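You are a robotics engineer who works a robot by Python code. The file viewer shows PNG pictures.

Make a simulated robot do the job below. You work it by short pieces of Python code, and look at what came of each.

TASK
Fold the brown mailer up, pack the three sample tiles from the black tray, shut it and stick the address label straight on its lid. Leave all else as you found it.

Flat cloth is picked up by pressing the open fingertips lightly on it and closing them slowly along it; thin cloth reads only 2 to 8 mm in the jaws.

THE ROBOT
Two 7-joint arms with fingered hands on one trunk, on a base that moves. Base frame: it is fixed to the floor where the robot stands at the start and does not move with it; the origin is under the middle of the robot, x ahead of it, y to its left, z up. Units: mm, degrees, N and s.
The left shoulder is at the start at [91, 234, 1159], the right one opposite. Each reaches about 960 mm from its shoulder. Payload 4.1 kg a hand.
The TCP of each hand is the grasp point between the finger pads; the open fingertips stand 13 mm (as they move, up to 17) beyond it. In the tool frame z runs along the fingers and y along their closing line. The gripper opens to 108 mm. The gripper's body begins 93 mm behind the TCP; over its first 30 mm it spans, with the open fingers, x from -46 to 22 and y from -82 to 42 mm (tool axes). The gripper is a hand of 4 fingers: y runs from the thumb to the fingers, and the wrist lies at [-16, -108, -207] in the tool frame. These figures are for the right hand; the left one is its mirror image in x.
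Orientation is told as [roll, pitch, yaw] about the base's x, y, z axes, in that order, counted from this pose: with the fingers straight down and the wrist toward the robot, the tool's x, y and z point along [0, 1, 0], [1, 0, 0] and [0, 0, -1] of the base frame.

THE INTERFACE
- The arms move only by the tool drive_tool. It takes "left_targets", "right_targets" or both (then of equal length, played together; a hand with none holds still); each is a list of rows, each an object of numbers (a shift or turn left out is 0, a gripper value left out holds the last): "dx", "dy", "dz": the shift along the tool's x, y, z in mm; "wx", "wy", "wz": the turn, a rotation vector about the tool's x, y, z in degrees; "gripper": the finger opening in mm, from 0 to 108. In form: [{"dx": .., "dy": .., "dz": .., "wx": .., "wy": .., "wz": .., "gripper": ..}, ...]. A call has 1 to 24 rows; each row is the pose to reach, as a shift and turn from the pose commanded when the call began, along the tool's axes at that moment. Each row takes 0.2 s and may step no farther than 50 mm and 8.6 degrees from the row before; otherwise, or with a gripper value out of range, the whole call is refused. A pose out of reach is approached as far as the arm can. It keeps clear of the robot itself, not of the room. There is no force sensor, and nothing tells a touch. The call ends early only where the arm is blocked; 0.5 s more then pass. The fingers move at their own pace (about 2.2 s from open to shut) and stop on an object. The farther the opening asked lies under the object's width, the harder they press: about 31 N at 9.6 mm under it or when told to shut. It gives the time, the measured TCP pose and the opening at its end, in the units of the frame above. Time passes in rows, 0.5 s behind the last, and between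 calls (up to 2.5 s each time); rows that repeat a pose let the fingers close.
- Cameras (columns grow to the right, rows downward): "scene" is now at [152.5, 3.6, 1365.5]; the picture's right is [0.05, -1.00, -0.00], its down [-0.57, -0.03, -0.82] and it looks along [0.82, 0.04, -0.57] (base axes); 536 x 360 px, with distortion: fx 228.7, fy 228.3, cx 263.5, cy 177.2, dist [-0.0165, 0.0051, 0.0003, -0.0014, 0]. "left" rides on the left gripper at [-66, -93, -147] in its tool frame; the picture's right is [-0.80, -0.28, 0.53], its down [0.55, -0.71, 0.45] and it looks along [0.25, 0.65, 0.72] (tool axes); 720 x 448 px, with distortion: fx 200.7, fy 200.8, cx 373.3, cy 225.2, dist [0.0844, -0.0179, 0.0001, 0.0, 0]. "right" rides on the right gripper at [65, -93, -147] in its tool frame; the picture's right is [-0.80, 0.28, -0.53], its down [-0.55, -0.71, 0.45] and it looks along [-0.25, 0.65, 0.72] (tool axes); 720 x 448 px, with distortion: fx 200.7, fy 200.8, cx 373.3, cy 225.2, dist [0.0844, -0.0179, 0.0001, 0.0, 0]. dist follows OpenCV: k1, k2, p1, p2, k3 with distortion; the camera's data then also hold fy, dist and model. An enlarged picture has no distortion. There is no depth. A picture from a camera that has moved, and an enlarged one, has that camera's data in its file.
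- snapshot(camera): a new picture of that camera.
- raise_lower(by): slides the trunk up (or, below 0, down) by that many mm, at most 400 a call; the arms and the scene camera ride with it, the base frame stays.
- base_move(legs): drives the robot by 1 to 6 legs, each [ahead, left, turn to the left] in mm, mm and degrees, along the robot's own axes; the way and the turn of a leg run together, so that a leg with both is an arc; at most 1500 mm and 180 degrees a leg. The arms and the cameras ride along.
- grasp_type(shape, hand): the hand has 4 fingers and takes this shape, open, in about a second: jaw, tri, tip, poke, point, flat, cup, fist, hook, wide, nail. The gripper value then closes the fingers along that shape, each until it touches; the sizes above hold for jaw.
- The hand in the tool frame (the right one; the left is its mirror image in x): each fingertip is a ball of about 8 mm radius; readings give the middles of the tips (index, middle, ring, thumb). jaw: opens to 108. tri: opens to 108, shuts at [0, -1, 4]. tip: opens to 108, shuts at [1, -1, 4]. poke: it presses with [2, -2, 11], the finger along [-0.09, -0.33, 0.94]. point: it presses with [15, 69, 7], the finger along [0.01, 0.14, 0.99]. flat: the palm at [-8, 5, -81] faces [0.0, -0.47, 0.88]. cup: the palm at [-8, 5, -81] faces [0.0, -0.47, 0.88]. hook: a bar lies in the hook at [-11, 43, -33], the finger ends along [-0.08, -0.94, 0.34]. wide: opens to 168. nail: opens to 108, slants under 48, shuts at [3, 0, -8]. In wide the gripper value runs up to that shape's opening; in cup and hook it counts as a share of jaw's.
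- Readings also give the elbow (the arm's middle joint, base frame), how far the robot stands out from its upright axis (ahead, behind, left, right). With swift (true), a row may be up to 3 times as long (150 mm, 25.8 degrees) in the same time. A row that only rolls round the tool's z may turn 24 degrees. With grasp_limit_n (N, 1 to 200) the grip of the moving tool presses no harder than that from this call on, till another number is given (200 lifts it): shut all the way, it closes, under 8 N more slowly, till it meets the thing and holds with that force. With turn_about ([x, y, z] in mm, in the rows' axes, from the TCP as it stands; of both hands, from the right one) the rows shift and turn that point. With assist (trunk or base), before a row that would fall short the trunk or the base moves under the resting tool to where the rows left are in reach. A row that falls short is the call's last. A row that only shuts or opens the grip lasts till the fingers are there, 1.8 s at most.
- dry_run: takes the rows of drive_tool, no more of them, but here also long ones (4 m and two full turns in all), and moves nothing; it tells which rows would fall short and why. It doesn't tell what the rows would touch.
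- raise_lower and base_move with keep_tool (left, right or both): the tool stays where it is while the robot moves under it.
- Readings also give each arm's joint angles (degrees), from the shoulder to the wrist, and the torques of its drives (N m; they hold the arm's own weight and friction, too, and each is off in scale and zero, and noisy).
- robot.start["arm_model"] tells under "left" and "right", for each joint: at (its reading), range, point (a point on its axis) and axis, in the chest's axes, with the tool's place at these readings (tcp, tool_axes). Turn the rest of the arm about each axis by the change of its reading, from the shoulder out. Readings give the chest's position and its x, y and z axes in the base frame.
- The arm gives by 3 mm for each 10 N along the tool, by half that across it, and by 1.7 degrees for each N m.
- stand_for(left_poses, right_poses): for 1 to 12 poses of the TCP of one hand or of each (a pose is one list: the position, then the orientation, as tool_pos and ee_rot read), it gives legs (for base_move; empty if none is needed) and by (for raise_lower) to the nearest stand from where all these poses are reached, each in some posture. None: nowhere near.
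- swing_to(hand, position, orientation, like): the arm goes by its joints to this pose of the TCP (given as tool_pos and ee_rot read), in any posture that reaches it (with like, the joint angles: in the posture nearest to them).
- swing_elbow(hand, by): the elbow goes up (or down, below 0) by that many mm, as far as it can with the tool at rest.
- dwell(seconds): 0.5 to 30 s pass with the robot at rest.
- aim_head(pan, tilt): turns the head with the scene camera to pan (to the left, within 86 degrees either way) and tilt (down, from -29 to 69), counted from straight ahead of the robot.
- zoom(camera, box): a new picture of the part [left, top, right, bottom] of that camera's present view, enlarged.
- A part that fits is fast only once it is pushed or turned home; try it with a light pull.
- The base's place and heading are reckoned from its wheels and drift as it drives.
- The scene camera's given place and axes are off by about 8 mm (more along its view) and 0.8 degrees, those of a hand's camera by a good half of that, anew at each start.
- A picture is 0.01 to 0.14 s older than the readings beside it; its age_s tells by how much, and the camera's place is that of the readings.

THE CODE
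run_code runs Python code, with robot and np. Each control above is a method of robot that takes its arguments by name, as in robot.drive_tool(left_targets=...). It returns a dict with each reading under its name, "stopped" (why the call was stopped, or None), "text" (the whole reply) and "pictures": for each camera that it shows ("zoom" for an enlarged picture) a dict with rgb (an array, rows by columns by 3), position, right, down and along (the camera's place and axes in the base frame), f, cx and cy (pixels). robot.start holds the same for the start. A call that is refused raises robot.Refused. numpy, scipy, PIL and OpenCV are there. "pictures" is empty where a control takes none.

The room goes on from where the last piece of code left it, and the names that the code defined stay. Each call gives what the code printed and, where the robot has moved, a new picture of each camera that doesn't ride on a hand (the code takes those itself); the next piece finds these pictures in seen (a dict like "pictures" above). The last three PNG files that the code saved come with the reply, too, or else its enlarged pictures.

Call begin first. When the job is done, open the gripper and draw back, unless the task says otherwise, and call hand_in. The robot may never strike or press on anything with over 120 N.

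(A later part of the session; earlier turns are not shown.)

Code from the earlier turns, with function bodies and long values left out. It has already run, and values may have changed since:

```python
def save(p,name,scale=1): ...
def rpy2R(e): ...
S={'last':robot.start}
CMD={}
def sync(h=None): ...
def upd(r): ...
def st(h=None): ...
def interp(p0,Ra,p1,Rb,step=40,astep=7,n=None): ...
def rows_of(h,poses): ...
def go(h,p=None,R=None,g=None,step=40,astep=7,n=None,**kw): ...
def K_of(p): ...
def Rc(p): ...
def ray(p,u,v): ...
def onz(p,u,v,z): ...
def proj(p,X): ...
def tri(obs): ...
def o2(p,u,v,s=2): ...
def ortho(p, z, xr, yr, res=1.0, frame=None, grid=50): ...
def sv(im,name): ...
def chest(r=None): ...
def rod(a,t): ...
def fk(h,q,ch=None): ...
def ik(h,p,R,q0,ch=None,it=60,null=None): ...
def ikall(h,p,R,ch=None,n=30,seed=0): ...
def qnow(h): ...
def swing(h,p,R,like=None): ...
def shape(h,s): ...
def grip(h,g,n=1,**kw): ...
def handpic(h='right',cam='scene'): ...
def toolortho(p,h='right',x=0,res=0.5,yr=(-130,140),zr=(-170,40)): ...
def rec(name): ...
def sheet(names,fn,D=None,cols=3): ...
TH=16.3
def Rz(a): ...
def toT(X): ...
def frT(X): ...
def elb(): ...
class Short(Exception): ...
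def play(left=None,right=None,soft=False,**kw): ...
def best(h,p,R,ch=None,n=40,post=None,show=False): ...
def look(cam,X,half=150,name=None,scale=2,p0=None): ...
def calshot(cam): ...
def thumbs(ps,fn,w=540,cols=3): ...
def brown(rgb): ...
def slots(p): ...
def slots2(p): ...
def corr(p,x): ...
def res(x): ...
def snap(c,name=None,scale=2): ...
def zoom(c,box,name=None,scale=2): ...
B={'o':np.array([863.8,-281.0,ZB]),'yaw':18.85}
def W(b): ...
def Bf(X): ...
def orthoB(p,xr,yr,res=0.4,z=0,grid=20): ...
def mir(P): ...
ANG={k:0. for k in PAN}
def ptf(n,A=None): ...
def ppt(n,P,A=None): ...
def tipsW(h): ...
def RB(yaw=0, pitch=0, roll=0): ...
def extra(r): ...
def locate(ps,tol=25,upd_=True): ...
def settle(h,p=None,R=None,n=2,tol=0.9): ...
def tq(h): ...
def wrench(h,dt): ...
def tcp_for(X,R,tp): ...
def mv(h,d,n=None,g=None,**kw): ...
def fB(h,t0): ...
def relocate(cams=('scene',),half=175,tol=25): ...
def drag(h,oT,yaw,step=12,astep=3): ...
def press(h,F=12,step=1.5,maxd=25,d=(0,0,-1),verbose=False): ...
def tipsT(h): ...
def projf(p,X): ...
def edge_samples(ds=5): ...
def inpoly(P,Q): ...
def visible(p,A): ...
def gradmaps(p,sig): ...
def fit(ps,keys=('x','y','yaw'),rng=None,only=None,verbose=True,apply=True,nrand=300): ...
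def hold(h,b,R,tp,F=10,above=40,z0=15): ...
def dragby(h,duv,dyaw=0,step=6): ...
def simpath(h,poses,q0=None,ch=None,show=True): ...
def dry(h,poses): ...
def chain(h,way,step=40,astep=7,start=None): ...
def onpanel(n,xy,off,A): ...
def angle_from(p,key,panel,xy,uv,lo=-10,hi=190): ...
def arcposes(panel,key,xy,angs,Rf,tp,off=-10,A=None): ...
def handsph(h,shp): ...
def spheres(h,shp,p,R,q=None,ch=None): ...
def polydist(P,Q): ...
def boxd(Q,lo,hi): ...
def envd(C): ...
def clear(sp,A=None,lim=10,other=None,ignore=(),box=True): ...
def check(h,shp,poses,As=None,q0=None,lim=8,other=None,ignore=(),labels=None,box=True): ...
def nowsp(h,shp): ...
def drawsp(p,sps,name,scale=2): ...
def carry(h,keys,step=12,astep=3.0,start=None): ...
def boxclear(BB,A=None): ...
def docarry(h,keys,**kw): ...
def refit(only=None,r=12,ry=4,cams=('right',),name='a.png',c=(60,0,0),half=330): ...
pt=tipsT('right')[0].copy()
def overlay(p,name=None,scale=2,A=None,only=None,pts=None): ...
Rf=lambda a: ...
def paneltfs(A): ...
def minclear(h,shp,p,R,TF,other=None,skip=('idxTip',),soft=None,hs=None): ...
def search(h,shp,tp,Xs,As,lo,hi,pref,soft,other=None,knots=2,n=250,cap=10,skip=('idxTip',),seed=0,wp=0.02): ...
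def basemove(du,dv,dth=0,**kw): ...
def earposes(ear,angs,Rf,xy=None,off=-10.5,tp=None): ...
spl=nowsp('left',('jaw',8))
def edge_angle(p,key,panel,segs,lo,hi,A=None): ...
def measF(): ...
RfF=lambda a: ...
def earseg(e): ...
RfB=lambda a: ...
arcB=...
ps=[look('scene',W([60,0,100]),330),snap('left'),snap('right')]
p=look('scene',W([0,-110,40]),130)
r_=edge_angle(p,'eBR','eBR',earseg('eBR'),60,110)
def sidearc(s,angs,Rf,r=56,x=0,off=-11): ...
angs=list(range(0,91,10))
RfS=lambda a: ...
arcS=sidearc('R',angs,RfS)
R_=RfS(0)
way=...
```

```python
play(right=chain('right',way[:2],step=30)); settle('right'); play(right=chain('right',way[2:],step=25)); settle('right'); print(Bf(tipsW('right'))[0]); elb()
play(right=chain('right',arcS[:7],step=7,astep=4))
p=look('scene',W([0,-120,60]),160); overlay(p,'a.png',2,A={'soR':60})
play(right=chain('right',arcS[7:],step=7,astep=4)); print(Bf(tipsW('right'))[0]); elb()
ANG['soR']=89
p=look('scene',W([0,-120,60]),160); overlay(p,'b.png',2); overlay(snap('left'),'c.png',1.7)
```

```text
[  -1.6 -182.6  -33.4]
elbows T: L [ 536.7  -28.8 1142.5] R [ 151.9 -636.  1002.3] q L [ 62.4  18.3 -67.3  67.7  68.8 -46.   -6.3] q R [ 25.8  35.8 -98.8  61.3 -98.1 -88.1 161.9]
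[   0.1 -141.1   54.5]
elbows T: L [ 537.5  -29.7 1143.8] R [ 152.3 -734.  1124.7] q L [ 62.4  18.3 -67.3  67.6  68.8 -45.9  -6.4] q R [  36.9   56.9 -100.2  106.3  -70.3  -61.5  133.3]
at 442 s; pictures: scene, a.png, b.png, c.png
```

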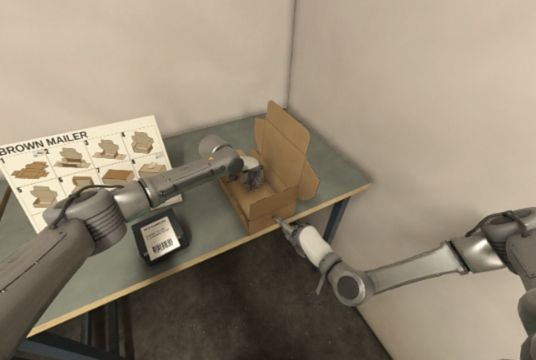

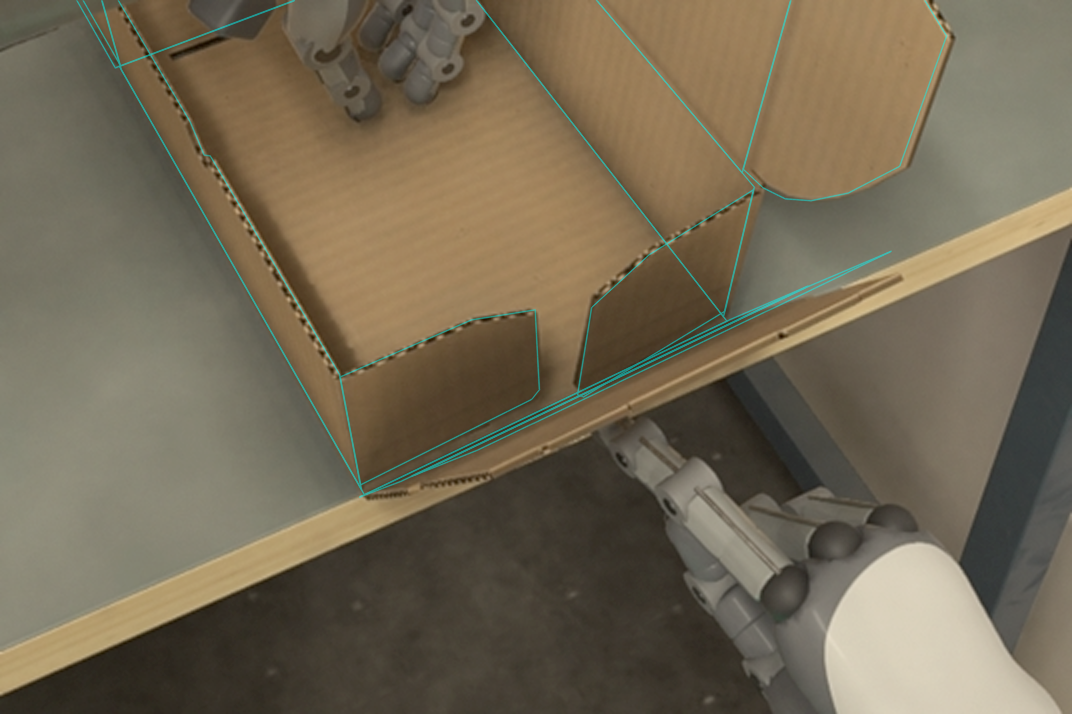

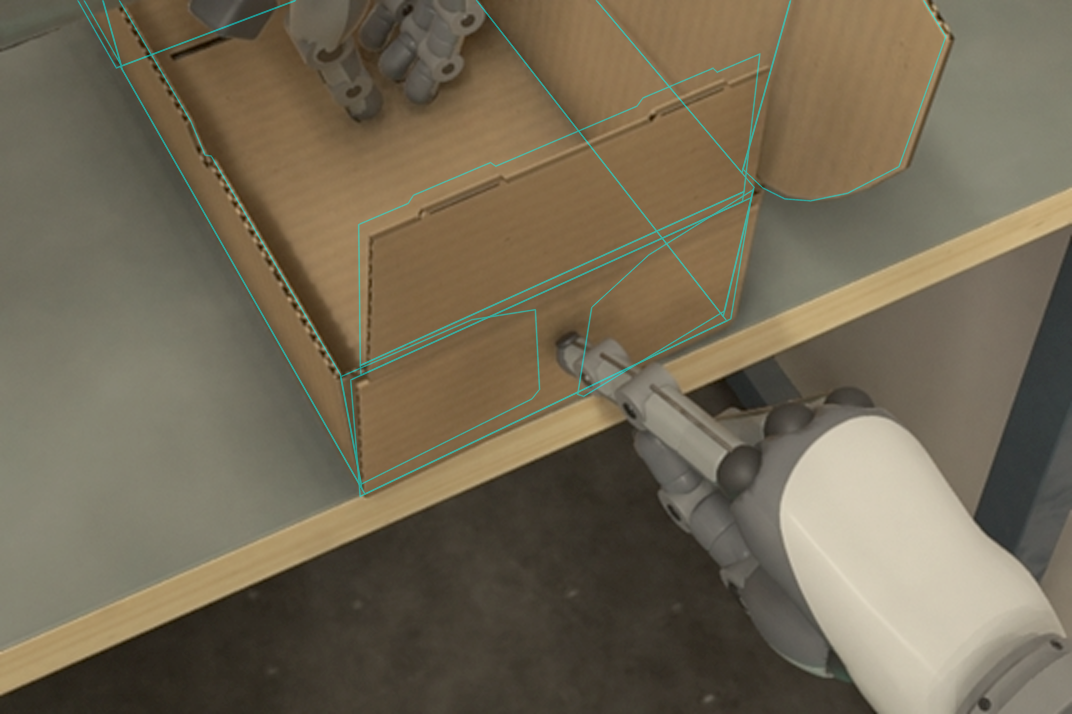

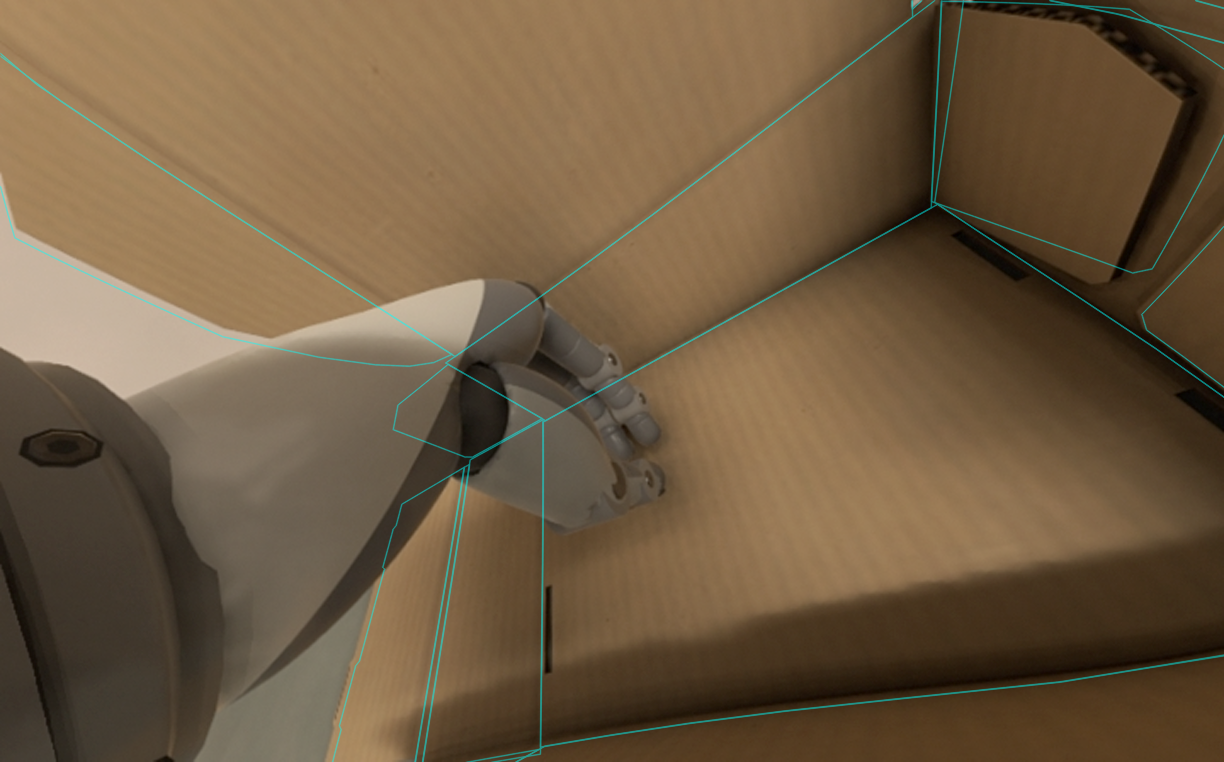

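```python
def fing(lst,yaw=95,x=0,sy=-1): return [(tcp_for(W([x,sy*abs(y),z]),RB(yaw,p_),pt),RB(yaw,p_)) for y,z,p_ in lst]
lst=[(138,95,45),(128,128,42),(108,142,35),(85,134,25),(70,112,12),(66,90,3)]
P=fing(lst)
As=[{'rimR':a/2,'siR':a/2} for a in (0,8,25,45,68,90)]
check('right','point',P,As,other=spl,lim=6)
play(right=chain('right',P[:3],step=8,astep=4)); p=look('scene',W([0,-100,80]),150); overlay(p,'a.png',1.6,A=As[2])
play(right=chain('right',P[3:],step=8,astep=4)); print(Bf(tipsW('right'))[0]); elb()
p=look('scene',W([0,-100,80]),150); overlay(p,'b.png',2,A=As[-1]); overlay(snap('right'),'c.png',1.7,A=As[-1])
```

```text
0 j4:31 rimR:idxTip=4 siR:idxTip=-0
1 j4:24 siR:idxTip=-5
2 j4:19 siR:idxTip=-4
3 j4:16 siR:idxTip=-5
4 j4:16 siR:idxTip=-6
5 j4:17 siR:idxTip=-5
[  0.9 -67.   90.8]
elbows T: L [ 539.   -25.1 1142. ] R [ 264.1 -738.2 1293.8] q L [ 62.5  18.5 -67.3  68.1  68.6 -46.2  -6. ] q R [  73.5   61.1 -108.   127.8   12.4  -51.    95.7]
at 448 s; pictures: scene, a.png, b.png, c.png
```

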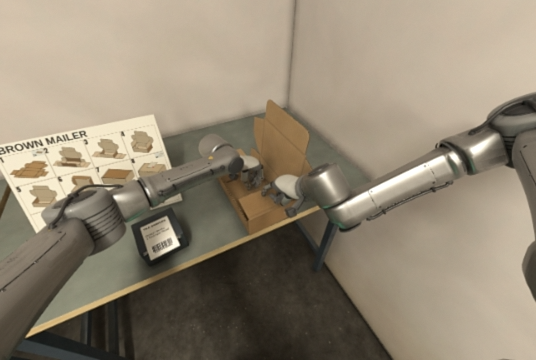

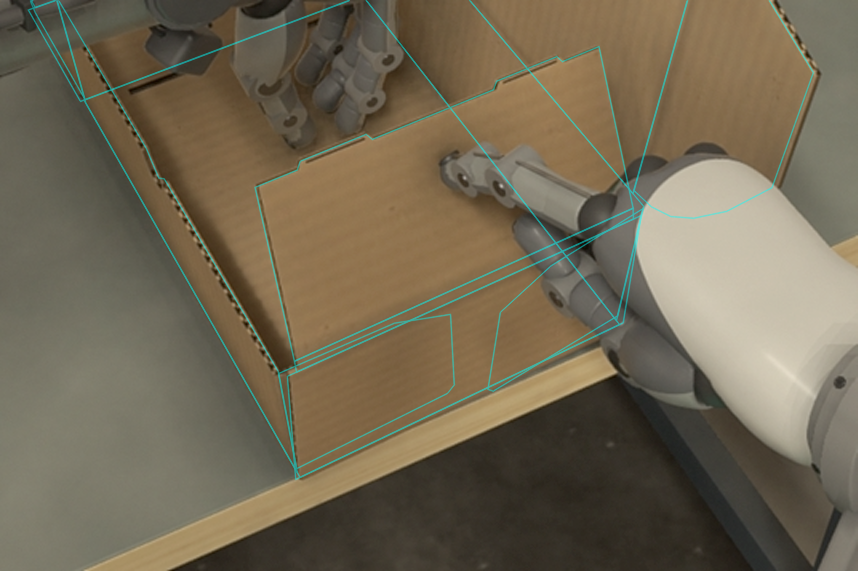

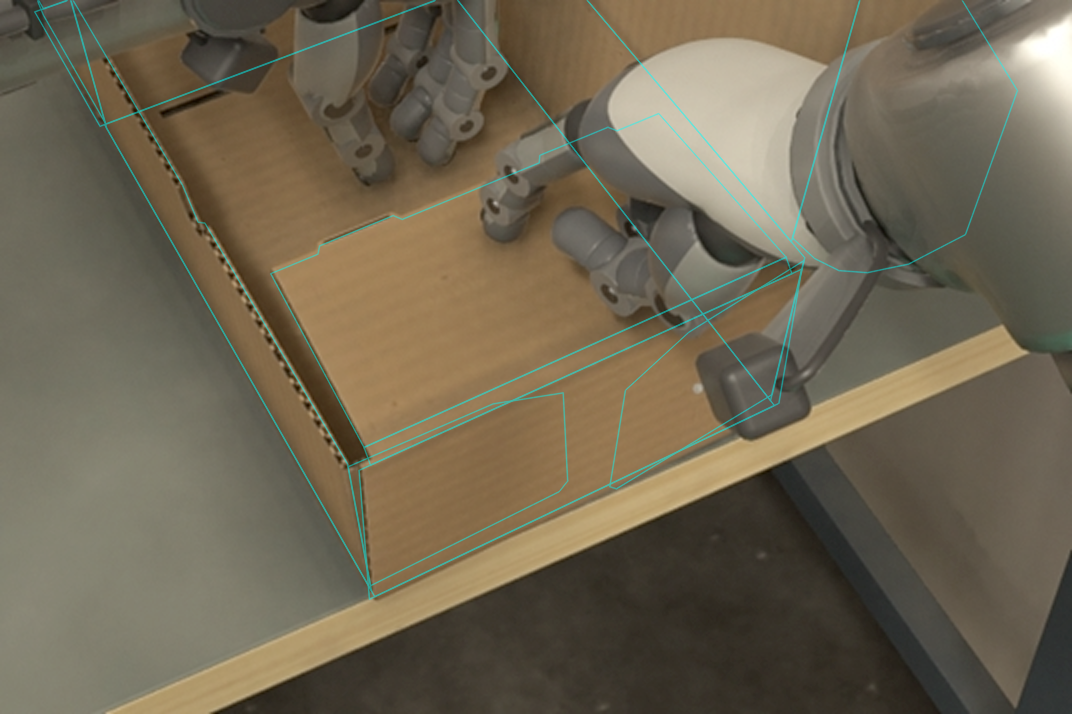

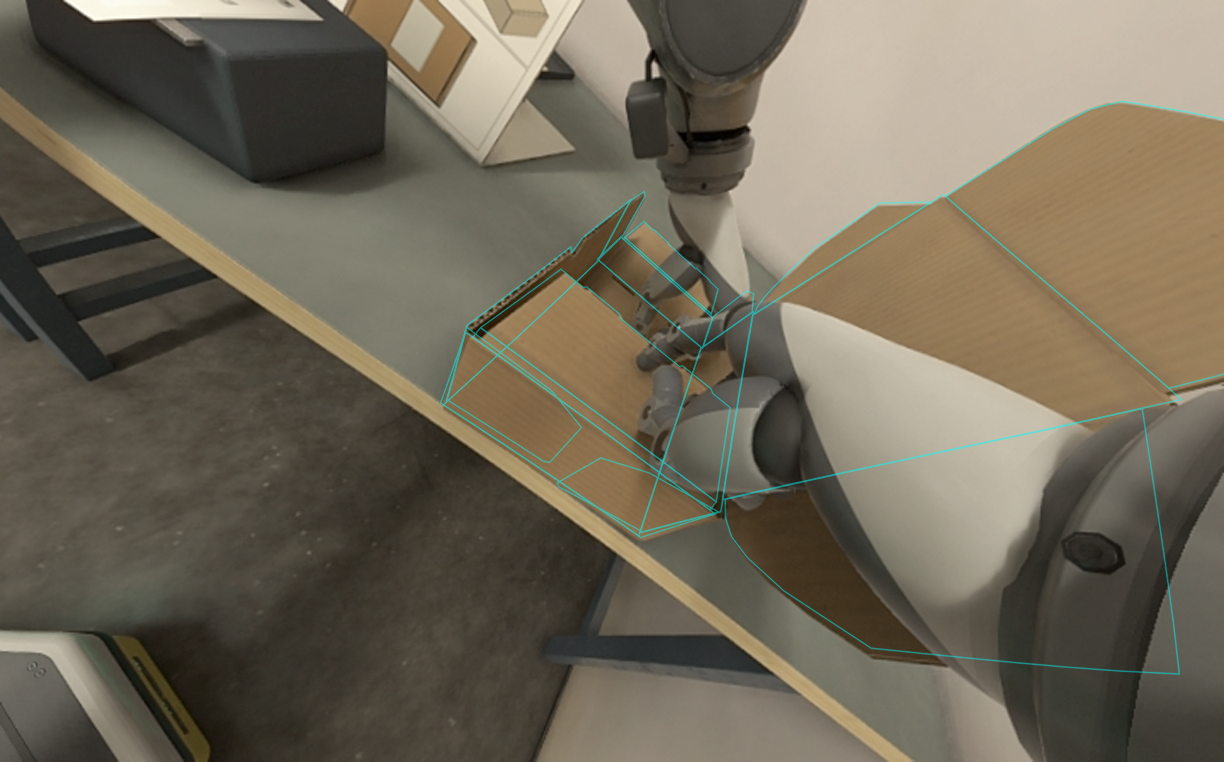

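```python
P2=fing([(65,75,-3),(67,60,-10)]); play(right=chain('right',P2,step=6,astep=4)); print(Bf(tipsW('right'))[0])
p=look('scene',W([0,-100,80]),150); overlay(p,'a.png',1.6,A={'rimR':60,'siR':60})
play(right=chain('right',P2[:1]+P[::-1][:4]+fing([(150,165,35),(200,170,35)]),step=14,astep=6))
ANG.update(soR=55,rimR=28,siR=28)
ps=[look('scene',W([0,-120,70]),170),snap('right')]
fit(ps,('soR','rimR','siR'),{'soR':15,'rimR':15,'siR':15},only=['soR','siR'])
overlay(ps[0],'b.png',2); overlay(ps[1],'c.png',1.7)
```

```text
[ -0.  -71.6  60.1]
fit {'soR': 66.0, 'rimR': 44.0, 'siR': 26.9} score 162 of 381 T [ 670.3 -416.5  859.2]
at 453 s; pictures: scene, a.png, b.png, c.png
```

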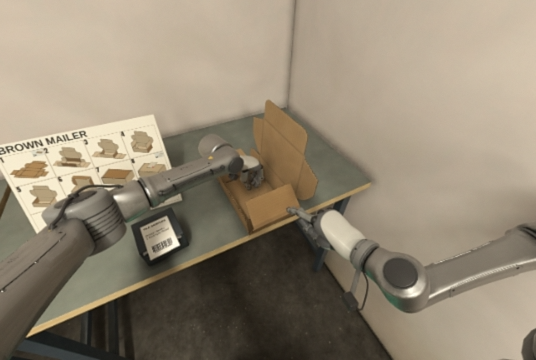

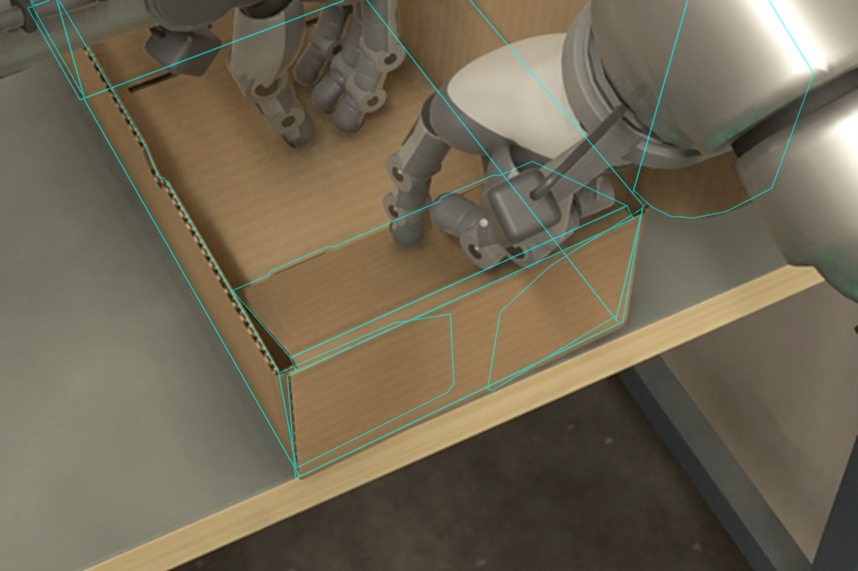

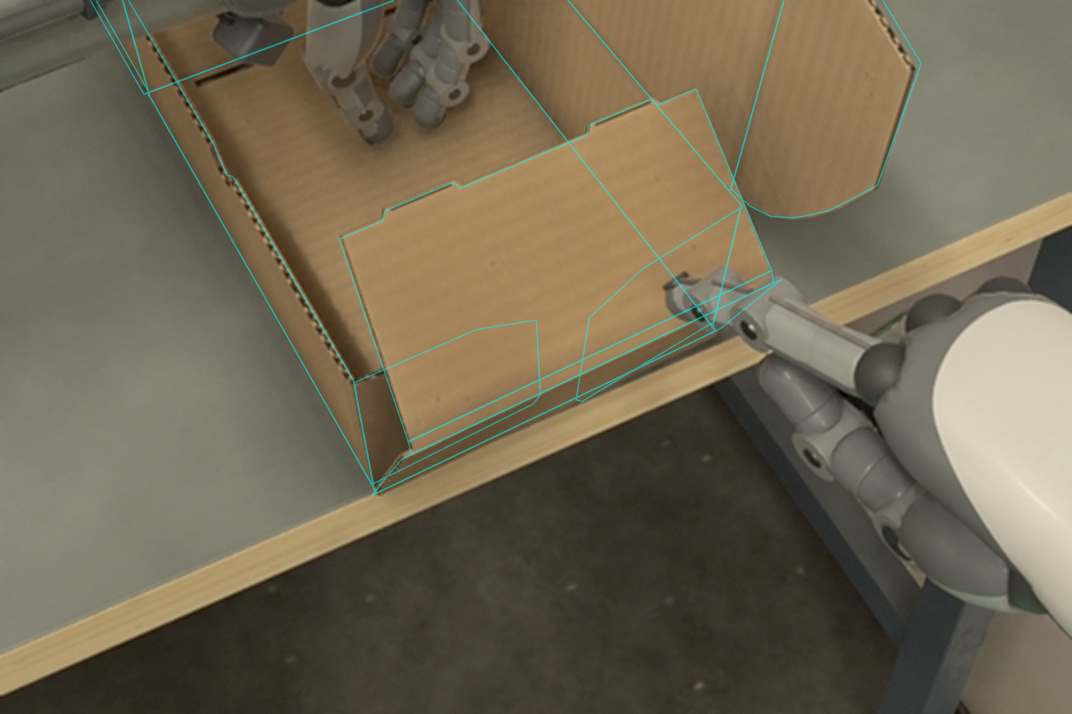

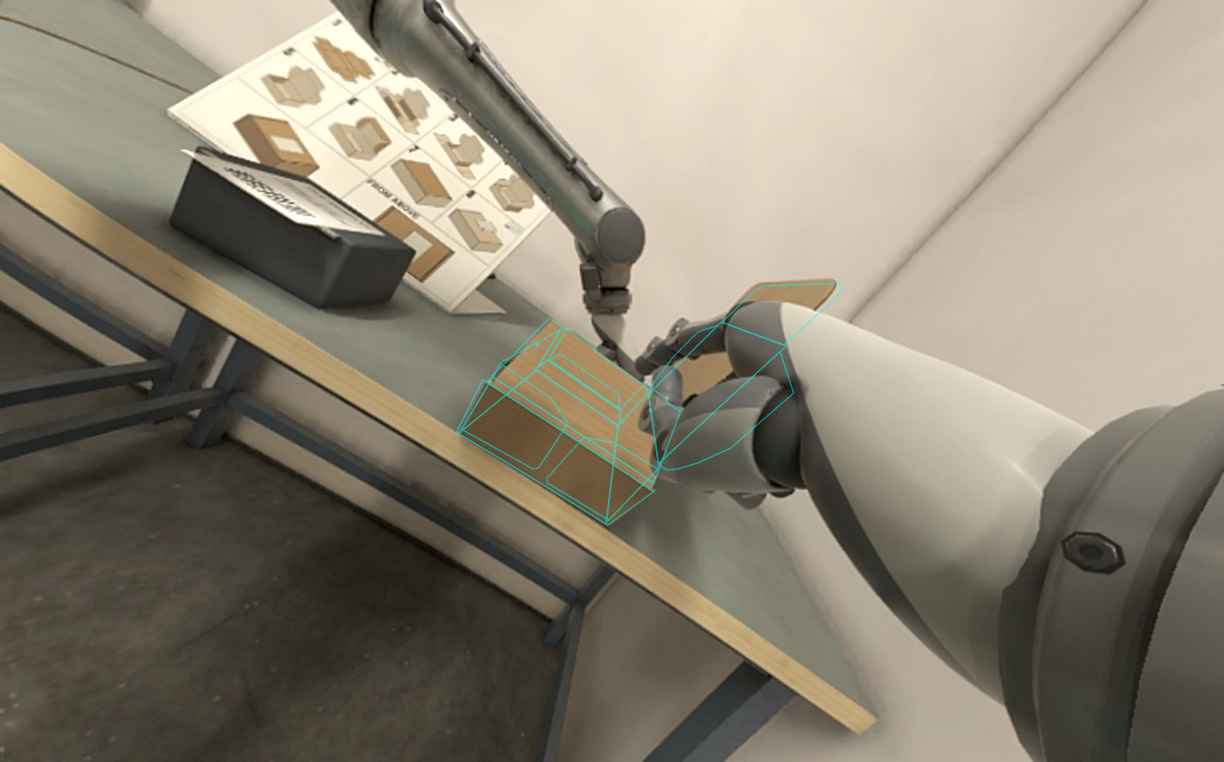

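```python
def pinchpose(Tt,Ff,s='R',x=-8):
    # Tt,Ff: (distance from box middle, height) of thumb and finger tip centres
    sy=-1 if s=='R' else 1; d=np.array([Tt[0]-Ff[0],Ff[1]-Tt[1]],float); pit=np.degrees(np.arctan2(d[1],d[0])); w=np.linalg.norm(d)-15
    R=RB(-90*sy,pit); m=(np.array(Tt)+np.array(Ff))/2
    return (tcp_for(W([x*-sy,sy*m[0],m[1]]),R,[0,0,3.3]),R,float(np.clip(w,0,108)))
def fromF(Ff,pit,w): return (Ff[0]+(w+15)*np.cos(np.radians(pit)),Ff[1]-(w+15)*np.sin(np.radians(pit))),Ff
shape('right','jaw')
seq=[fromF((135,150),25,108),fromF((116,128),25,108),fromF((90,122),25,108),fromF((72,106),25,108),fromF((66,90),25,108),((140,50),(66,90)),((138,48),(67,62)),((137,47),(77,44)),((137,46),(95,38)),((137,45),(109,38))]
PP=[pinchpose(*a) for a in seq]
As=[dict(soR=a,rimR=b/2,siR=b/2) for a,b in [(66,71),(66,71),(82,72),(88,76),(89,90),(89,90),(89,120),(89,140),(89,160),(89,178)]]
q=qnow('right')
for a,A in zip(PP,As):
    print(round(a[2]),end=' '); q=check('right',('jaw',a[2]),[a],[A],q0=q,other=spl,lim=5)
dry('right',[a[:2] for a in PP])
```

```text
108 0 j4:5 
108 0 j4:10 siR:midTip=-2 siR:idxTip=-1 siR:ringTip=2
108 0 j4:14 siR:midTip=5 siR:idxTip=5
108 0 j4:19 siR:idxTip=-4 siR:midTip=-3 siR:ringTip=0
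108 0 j4:22 siR:idxTip=-5 siR:midTip=-4 siR:ringTip=-1
69 0 j4:24 eBR:thTip=4 soR:thTip=3 siR:idxTip=-5 siR:midTip=-4 siR:ringTip=-0
57 0 j4:23 eFR:thTip=4 eBR:thTip=4 soR:thTip=1 siR:idxTip=-1 siR:midTip=-1 siR:ringTip=3
45 0 j4:24 eFR:thTip=3 eBR:thTip=5 soR:thTip=0 siR:idxTip=-1 siR:midTip=-0 siR:ringTip=3
28 0 j4:26 eFR:thTip=3 soR:thTip=0 siR:idxTip=-1 siR:midTip=-0 siR:ringTip=3
14 0 j4:26 eFR:thTip=3 soR:thTip=1 siR:idxTip=0 siR:midTip=0 siR:ringTip=3
every row is in reach
at 454 s; pictures: scene
```

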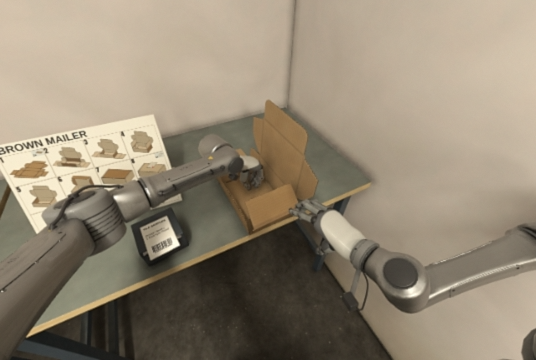

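```python
def gchain(h,PP,g0,step=7,astep=4,gstep=5):
    out=[]; s=CMD[h]; g=g0
    for p_,R_,w in PP:
        n=max(len(interp(s[0],s[1],p_,R_,step,astep)),int(np.ceil(abs(w-g)/gstep)))
        for i,(a,b) in enumerate(interp(s[0],s[1],p_,R_,n=n)): out.append((a,b,g+(w-g)*(i+1)/n))
        s=(p_,R_); g=w
    return out
play(right=chain('right',PP[:1])); settle('right'); play(right=gchain('right',PP[1:5],108),grasp_limit_n=30); print(Bf(tipsW('right')))
play(right=gchain('right',PP[5:6],108)); print(Bf(tipsW('right')))
p=look('scene',W([0,-100,80]),150); overlay(p,'a.png',1.6,A=As[5])
play(right=gchain('right',PP[6:8],PP[5][2],step=5,astep=4,gstep=4)); print(Bf(tipsW('right')),S['last']['right_width'])
p=look('scene',W([0,-100,80]),150); overlay(p,'b.png',2,A=As[7]); overlay(snap('left'),'c.png',1.7,A=As[7])
```

```text
[[ -15.4  -67.7   90.3]
 [   3.   -67.8   90. ]
 [  20.2  -69.8   94.1]
 [  -1.1 -179.8   40. ]]
[[ -17.2  -54.8   96.7]
 [   2.   -62.1   91.9]
 [  19.4  -61.8   98. ]
 [  -3.3 -150.4   47.4]]
[[ -16.1  -76.9   44.1]
 [   1.6  -76.1   45.5]
 [  18.5  -79.9   48.4]
 [  -6.7 -134.4   48.9]] 44.5
at 465 s; pictures: scene, a.png, b.png, c.png
```

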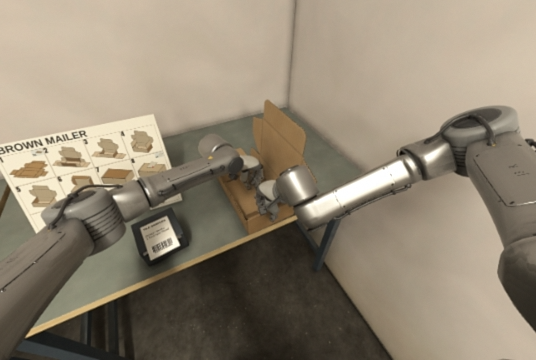

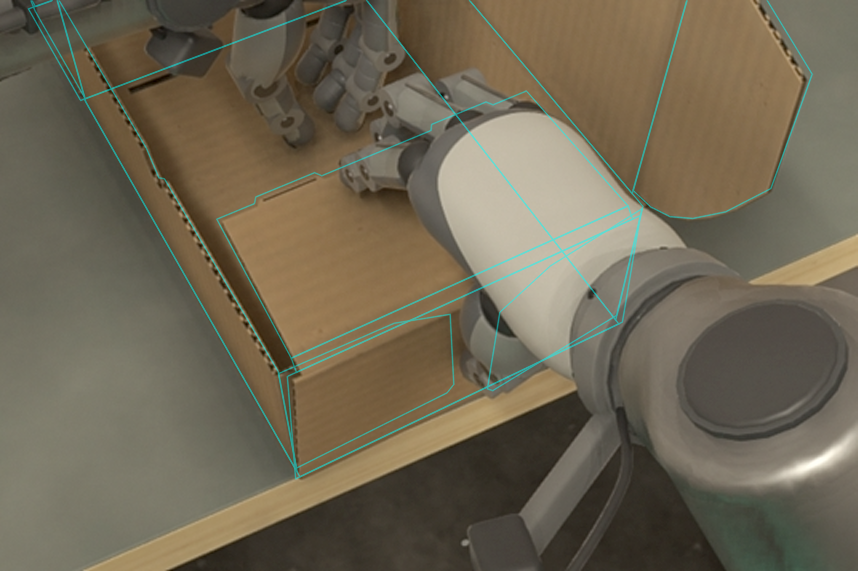

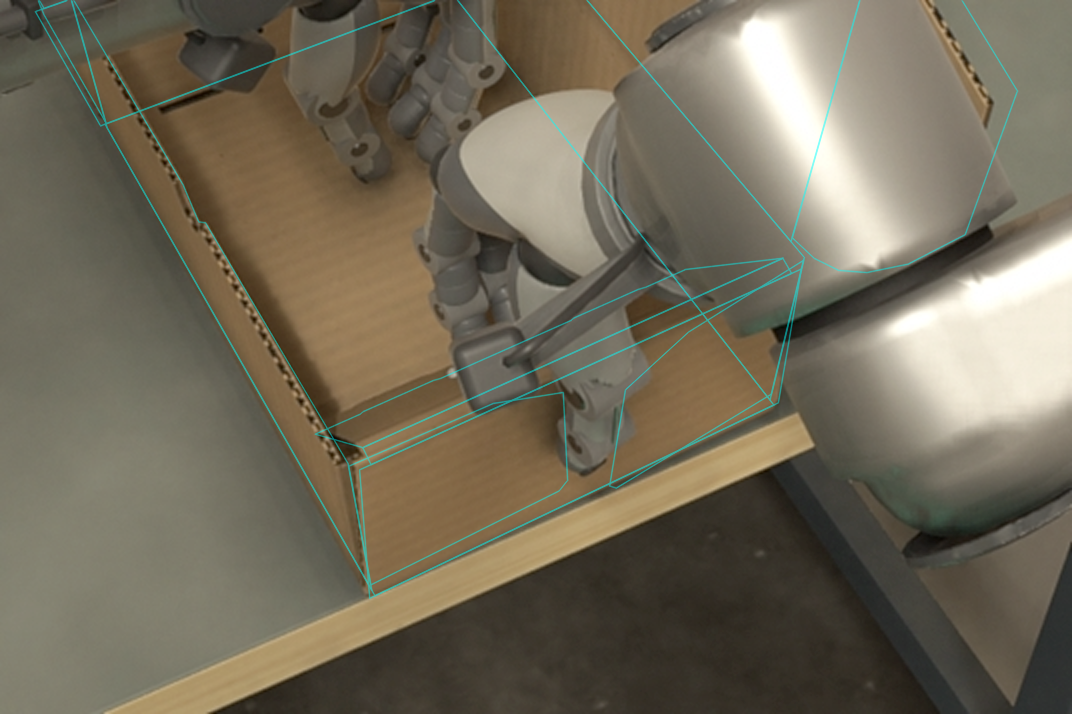

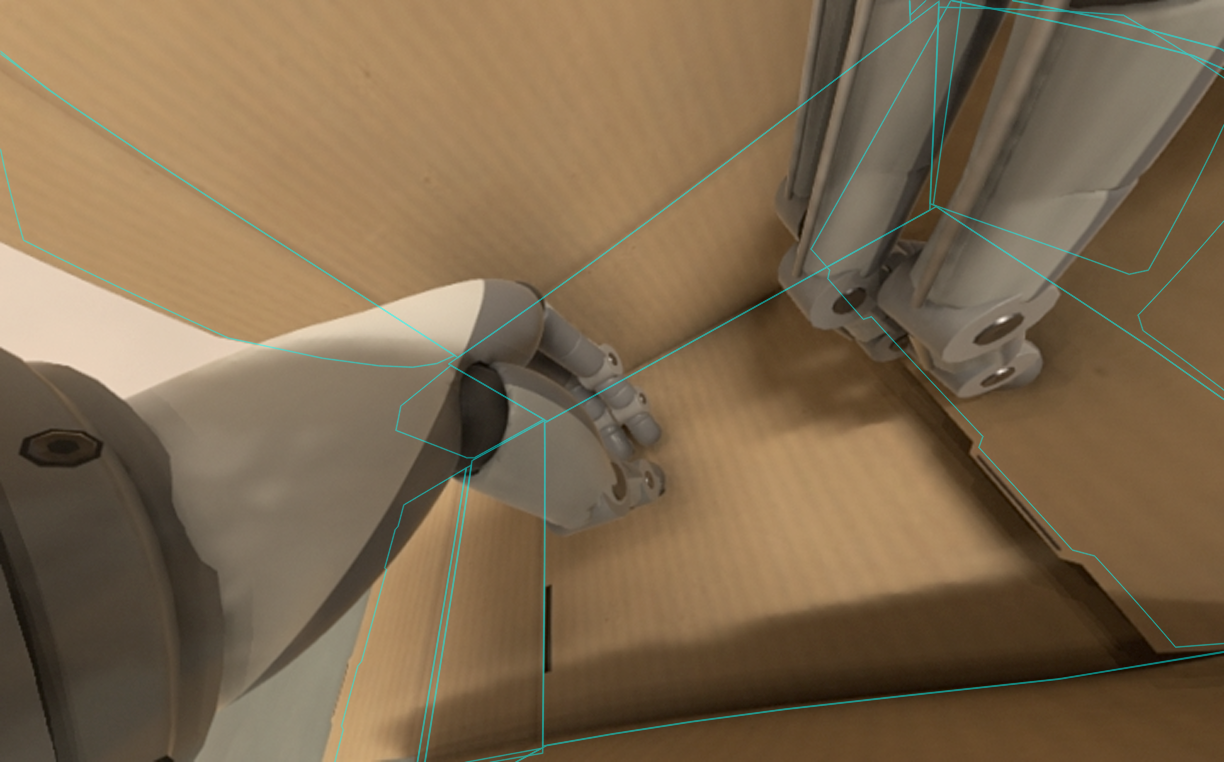

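```python
ims=[]
play(right=gchain('right',PP[8:9],PP[7][2],step=4,astep=3,gstep=4)); print(Bf(tipsW('right'))[[1,3]].ravel(),S['last']['right_width']); pl0=snap('left'); ims.append(look('left',W([-20,-112,10]),60,p0=pl0))
play(right=gchain('right',PP[9:10],PP[8][2],step=4,astep=3,gstep=4)); print(Bf(tipsW('right'))[[1,3]].ravel(),S['last']['right_width']); ims.append(look('left',W([-20,-112,10]),60,p0=pl0))
grip('right',7,n=3); print(Bf(tipsW('right'))[[1,3]].ravel(),S['last']['right_width']); ims.append(look('left',W([-20,-112,10]),60,p0=pl0))
ims.append(snap('left'))
thumbs(ims,'a.png',800,2)
```

```text
[   0.8  -97.4   38.9   -8.1 -133.    47.2] 29.9
[   0.5  -99.4   38.5   -9.  -132.4   48.2] 24.6
[   1.5 -111.7   40.9   -9.8 -132.3   48.4] 19.6
at 469 s; pictures: scene, a.png
```

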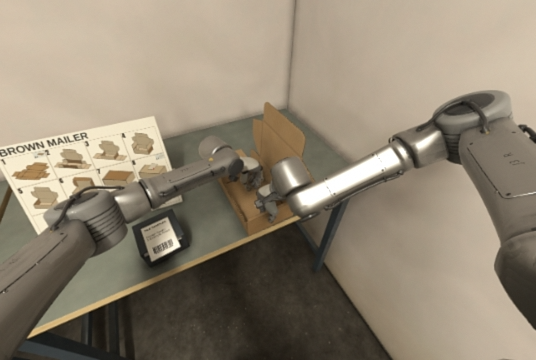

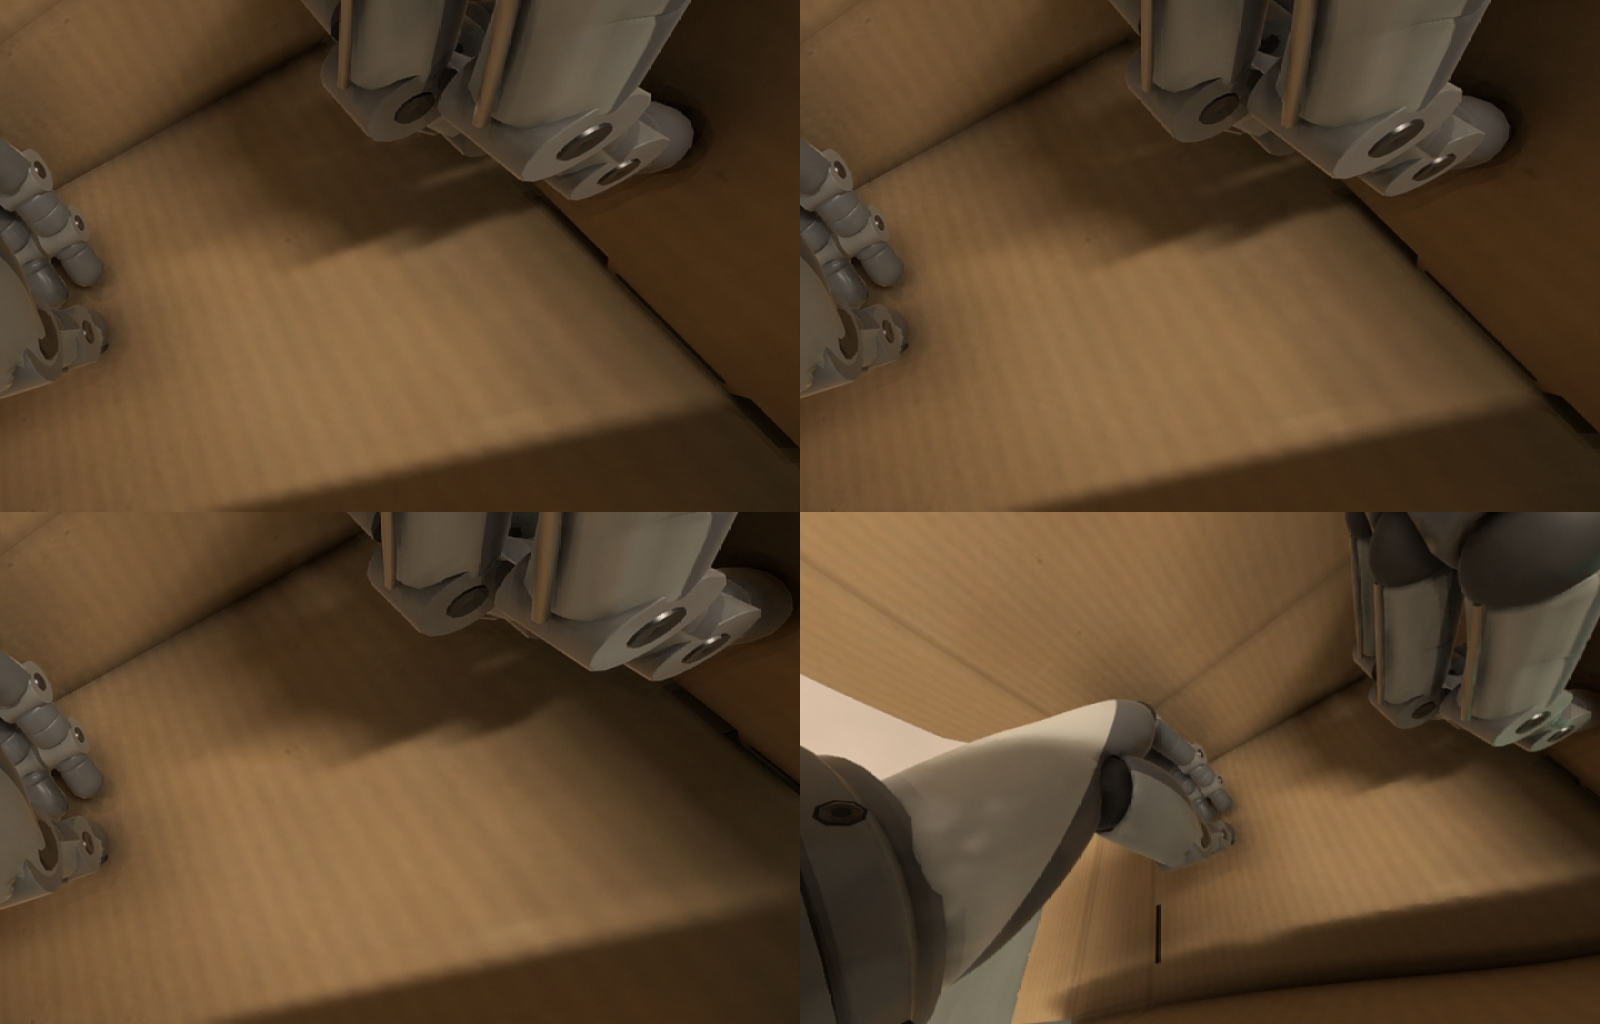

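```python
upd(robot.dwell(seconds=1)); print(Bf(tipsW('right')),S['last']['right_width'])
p_,R_,w=pinchpose((146,47),(90,38)); play(right=gchain('right',[(p_,R_,w)],7,gstep=8)); grip('right',w,n=2)
go('right',CMD['right'][0]+[0,0,60],step=15)
go('right',CMD['right'][0]+Rz(B['yaw'])@[0,-70,10],RB(90,5))
ANG.update(soR=90,rimR=90,siR=90,F=90,Bk=90,eFR=90,eBR=90,lid=0)
ps=[look('scene',W([0,-100,50]),150),look('left',W([0,-115,20]),90)]
overlay(ps[0],'a.png',2); save(ps[1],'b.png',2)
```

```text
[[ -17.4 -112.1   39.7]
 [   1.2 -111.4   39.5]
 [  18.4 -110.9   43.6]
 [  -9.  -131.2   46.9]] 13.9
at 475 s; pictures: scene, a.png, b.png
```

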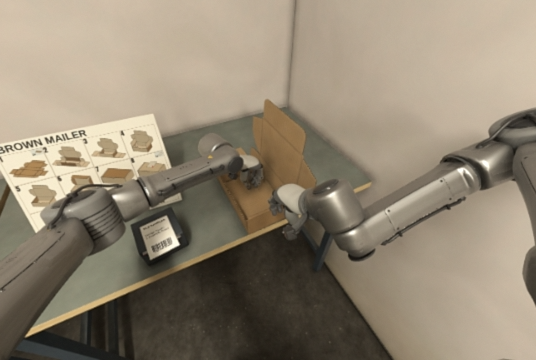

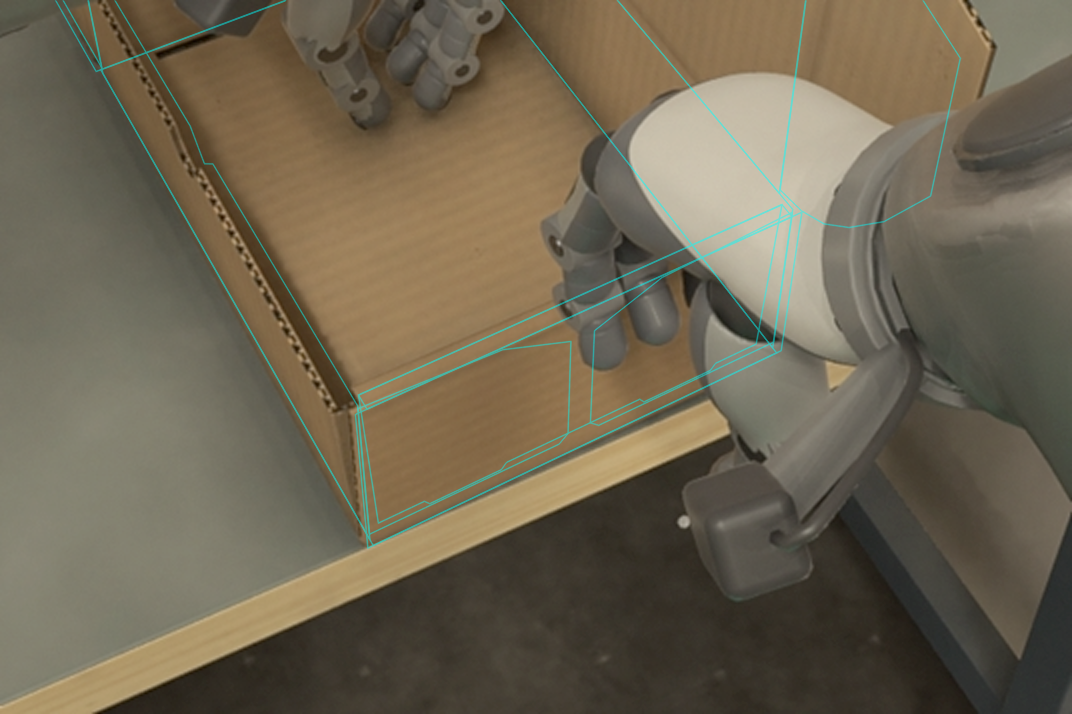

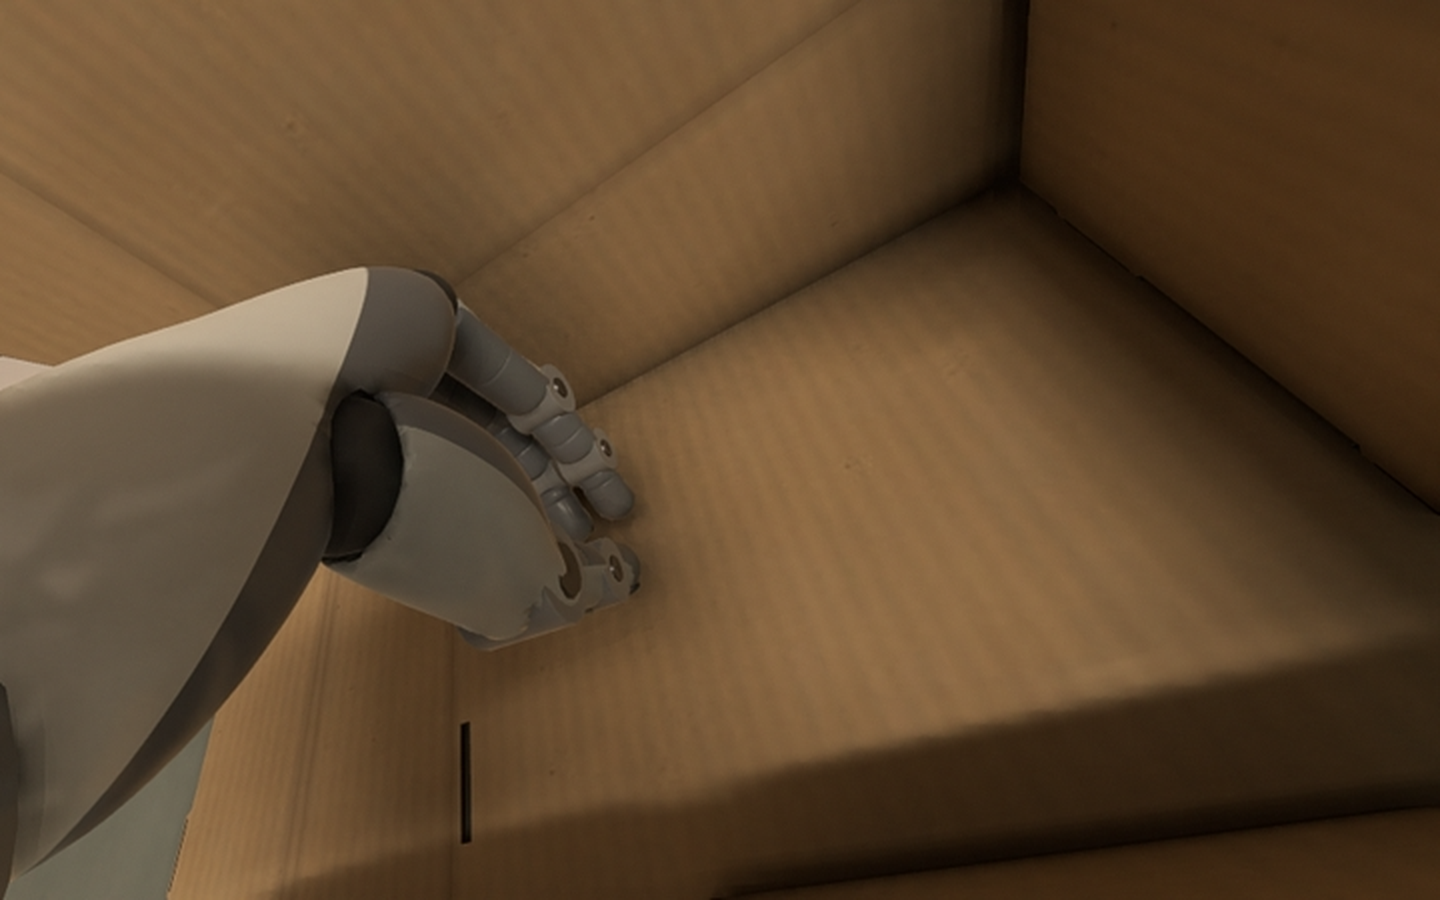

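```python
ANG.update(F=85.5,Bk=86,lid=-1)
go('right',frT([430,-620,1080]),Rz(TH+25)@rpy2R([0,0,0])); elb()
mv('left',[0,0,12],step=6); mv('left',[-5,0,85],step=25); grip('left',45)
CORE=['base','soL','soR','siL','Bk']
ps=refit(only=CORE+['lid','wL','wR'],r=8,ry=3,cams=('left','right'),c=(0,0,60),half=260,name=None)
Rg=RB(0,3); pg=W([-86,40,57])
keys=[(690,-500,TH-75),(680,-520,TH-50),(670,-520,TH-20)]
P,BB=carry('left',keys,start=(pg,Rg)); print(boxclear(BB))
check('left',('jaw',45),[(pg+[0,0,50],Rg),(pg,Rg)]+P[::6]+P[-1:],box=False,other=nowsp('right',('jaw',45))); dry('left',[(pg,Rg)]+P[::3]+P[-1:])
```

```text
elbows T: L [ 541.5  -22.9 1135.6] R [  29.5 -771.2 1429. ] q L [ 62.5  18.7 -66.9  68.4  68.7 -46.4  -6.1] q R [ 100.6  101.4 -118.7  137.9   75.2  -27.1   18.9]
fit {'x': 760.7, 'y': -216.5, 'yaw': -71.0} score 803 of 2565 T [ 669.3 -421.2  859.2]
{'wallR': 146, 'wallB': 234, 'disp': 60, 'board': 50}
0 j4:52 
1 j4:56 
2 j4:56 
3 j2:48 
4 j2:45 
5 j2:39 
6 j6:30 
7 j6:26 
every row is in reach
at 481 s; pictures: scene, 802_zoom.png
```

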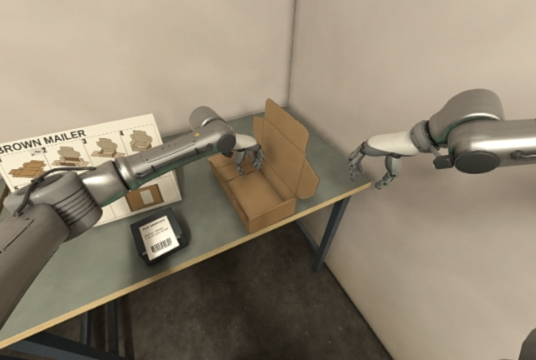

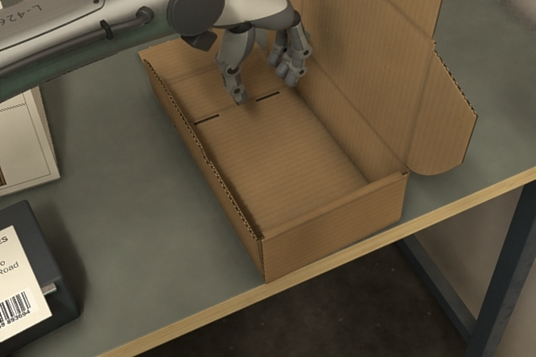

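```python
upd(robot.swing_elbow(hand='right',by=-250)); sync('right'); elb()
go('right',frT([370,-560,1030]),Rz(TH+25)@rpy2R([0,0,0])); elb()
go('left',pg+[0,0,50],Rg); settle('left'); go('left',pg,Rg,step=20); settle('left')
grip('left',0,grasp_limit_n=14); grip('left',0,n=2); print(Bf(tipsW('left')))
ps=refit(only=CORE+['lid','wL','wR'],r=8,ry=3,cams=('right',),c=(0,0,60),half=260,name=None)
docarry('left',keys[:2],astep=2.5); ps=refit(only=CORE+['lid','wL','wR'],ry=8,c=(0,0,60),half=300,name=None)
docarry('left',keys[2:],astep=2.5); ps=refit(only=CORE+['lid','wL','wR'],ry=8,c=(0,0,60),half=300); elb()
```

```text
elbows T: L [ 559.7    0.3 1179. ] R [  16.2 -774.2 1186.2] q L [ 66.5  25.  -64.2  80.1  69.2 -53.3   1.1] q R [ 11.4  72.7  -3.2 136.2  78.  -70.9   9.3]
elbows T: L [ 562.3    3.7 1177.2] R [  38.8 -773.3 1424.3] q L [ 66.7  25.  -64.2  80.1  69.4 -53.3   1.1] q R [ 105.8   98.9 -146.4  144.8   20.3  -20.8   60.8]
[[-80.3  32.5  49.9]
 [-79.5  50.6  52.7]
 [-81.4  67.7  55.2]
 [-95.   39.4  51.5]]
fit {'x': 760.0, 'y': -213.2, 'yaw': -70.9} score 636 of 1761 T [ 669.6 -417.9  859.2]
clear {'wallR': 162, 'wallB': 234, 'disp': 168, 'board': 114}
fit {'x': 798.5, 'y': -308.9, 'yaw': -33.1} score 394 of 1706 T [ 679.7 -520.6  859.2]
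clear {'wallR': 146, 'wallB': 281, 'disp': 60, 'board': 50}
fit {'x': 792.3, 'y': -314.3, 'yaw': -4.9} score 348 of 1651 T [ 672.2 -524.   859.2]
elbows T: L [ 460.1  -70.1 1044.5] R [  40.7 -771.8 1426.7] q L [ 48.3   5.3 -63.   89.1   7.3 -88.5  72.8] q R [ 105.3   98.5 -145.9  144.6   19.9  -20.7   61.3]
at 502 s; pictures: scene, a.png
```

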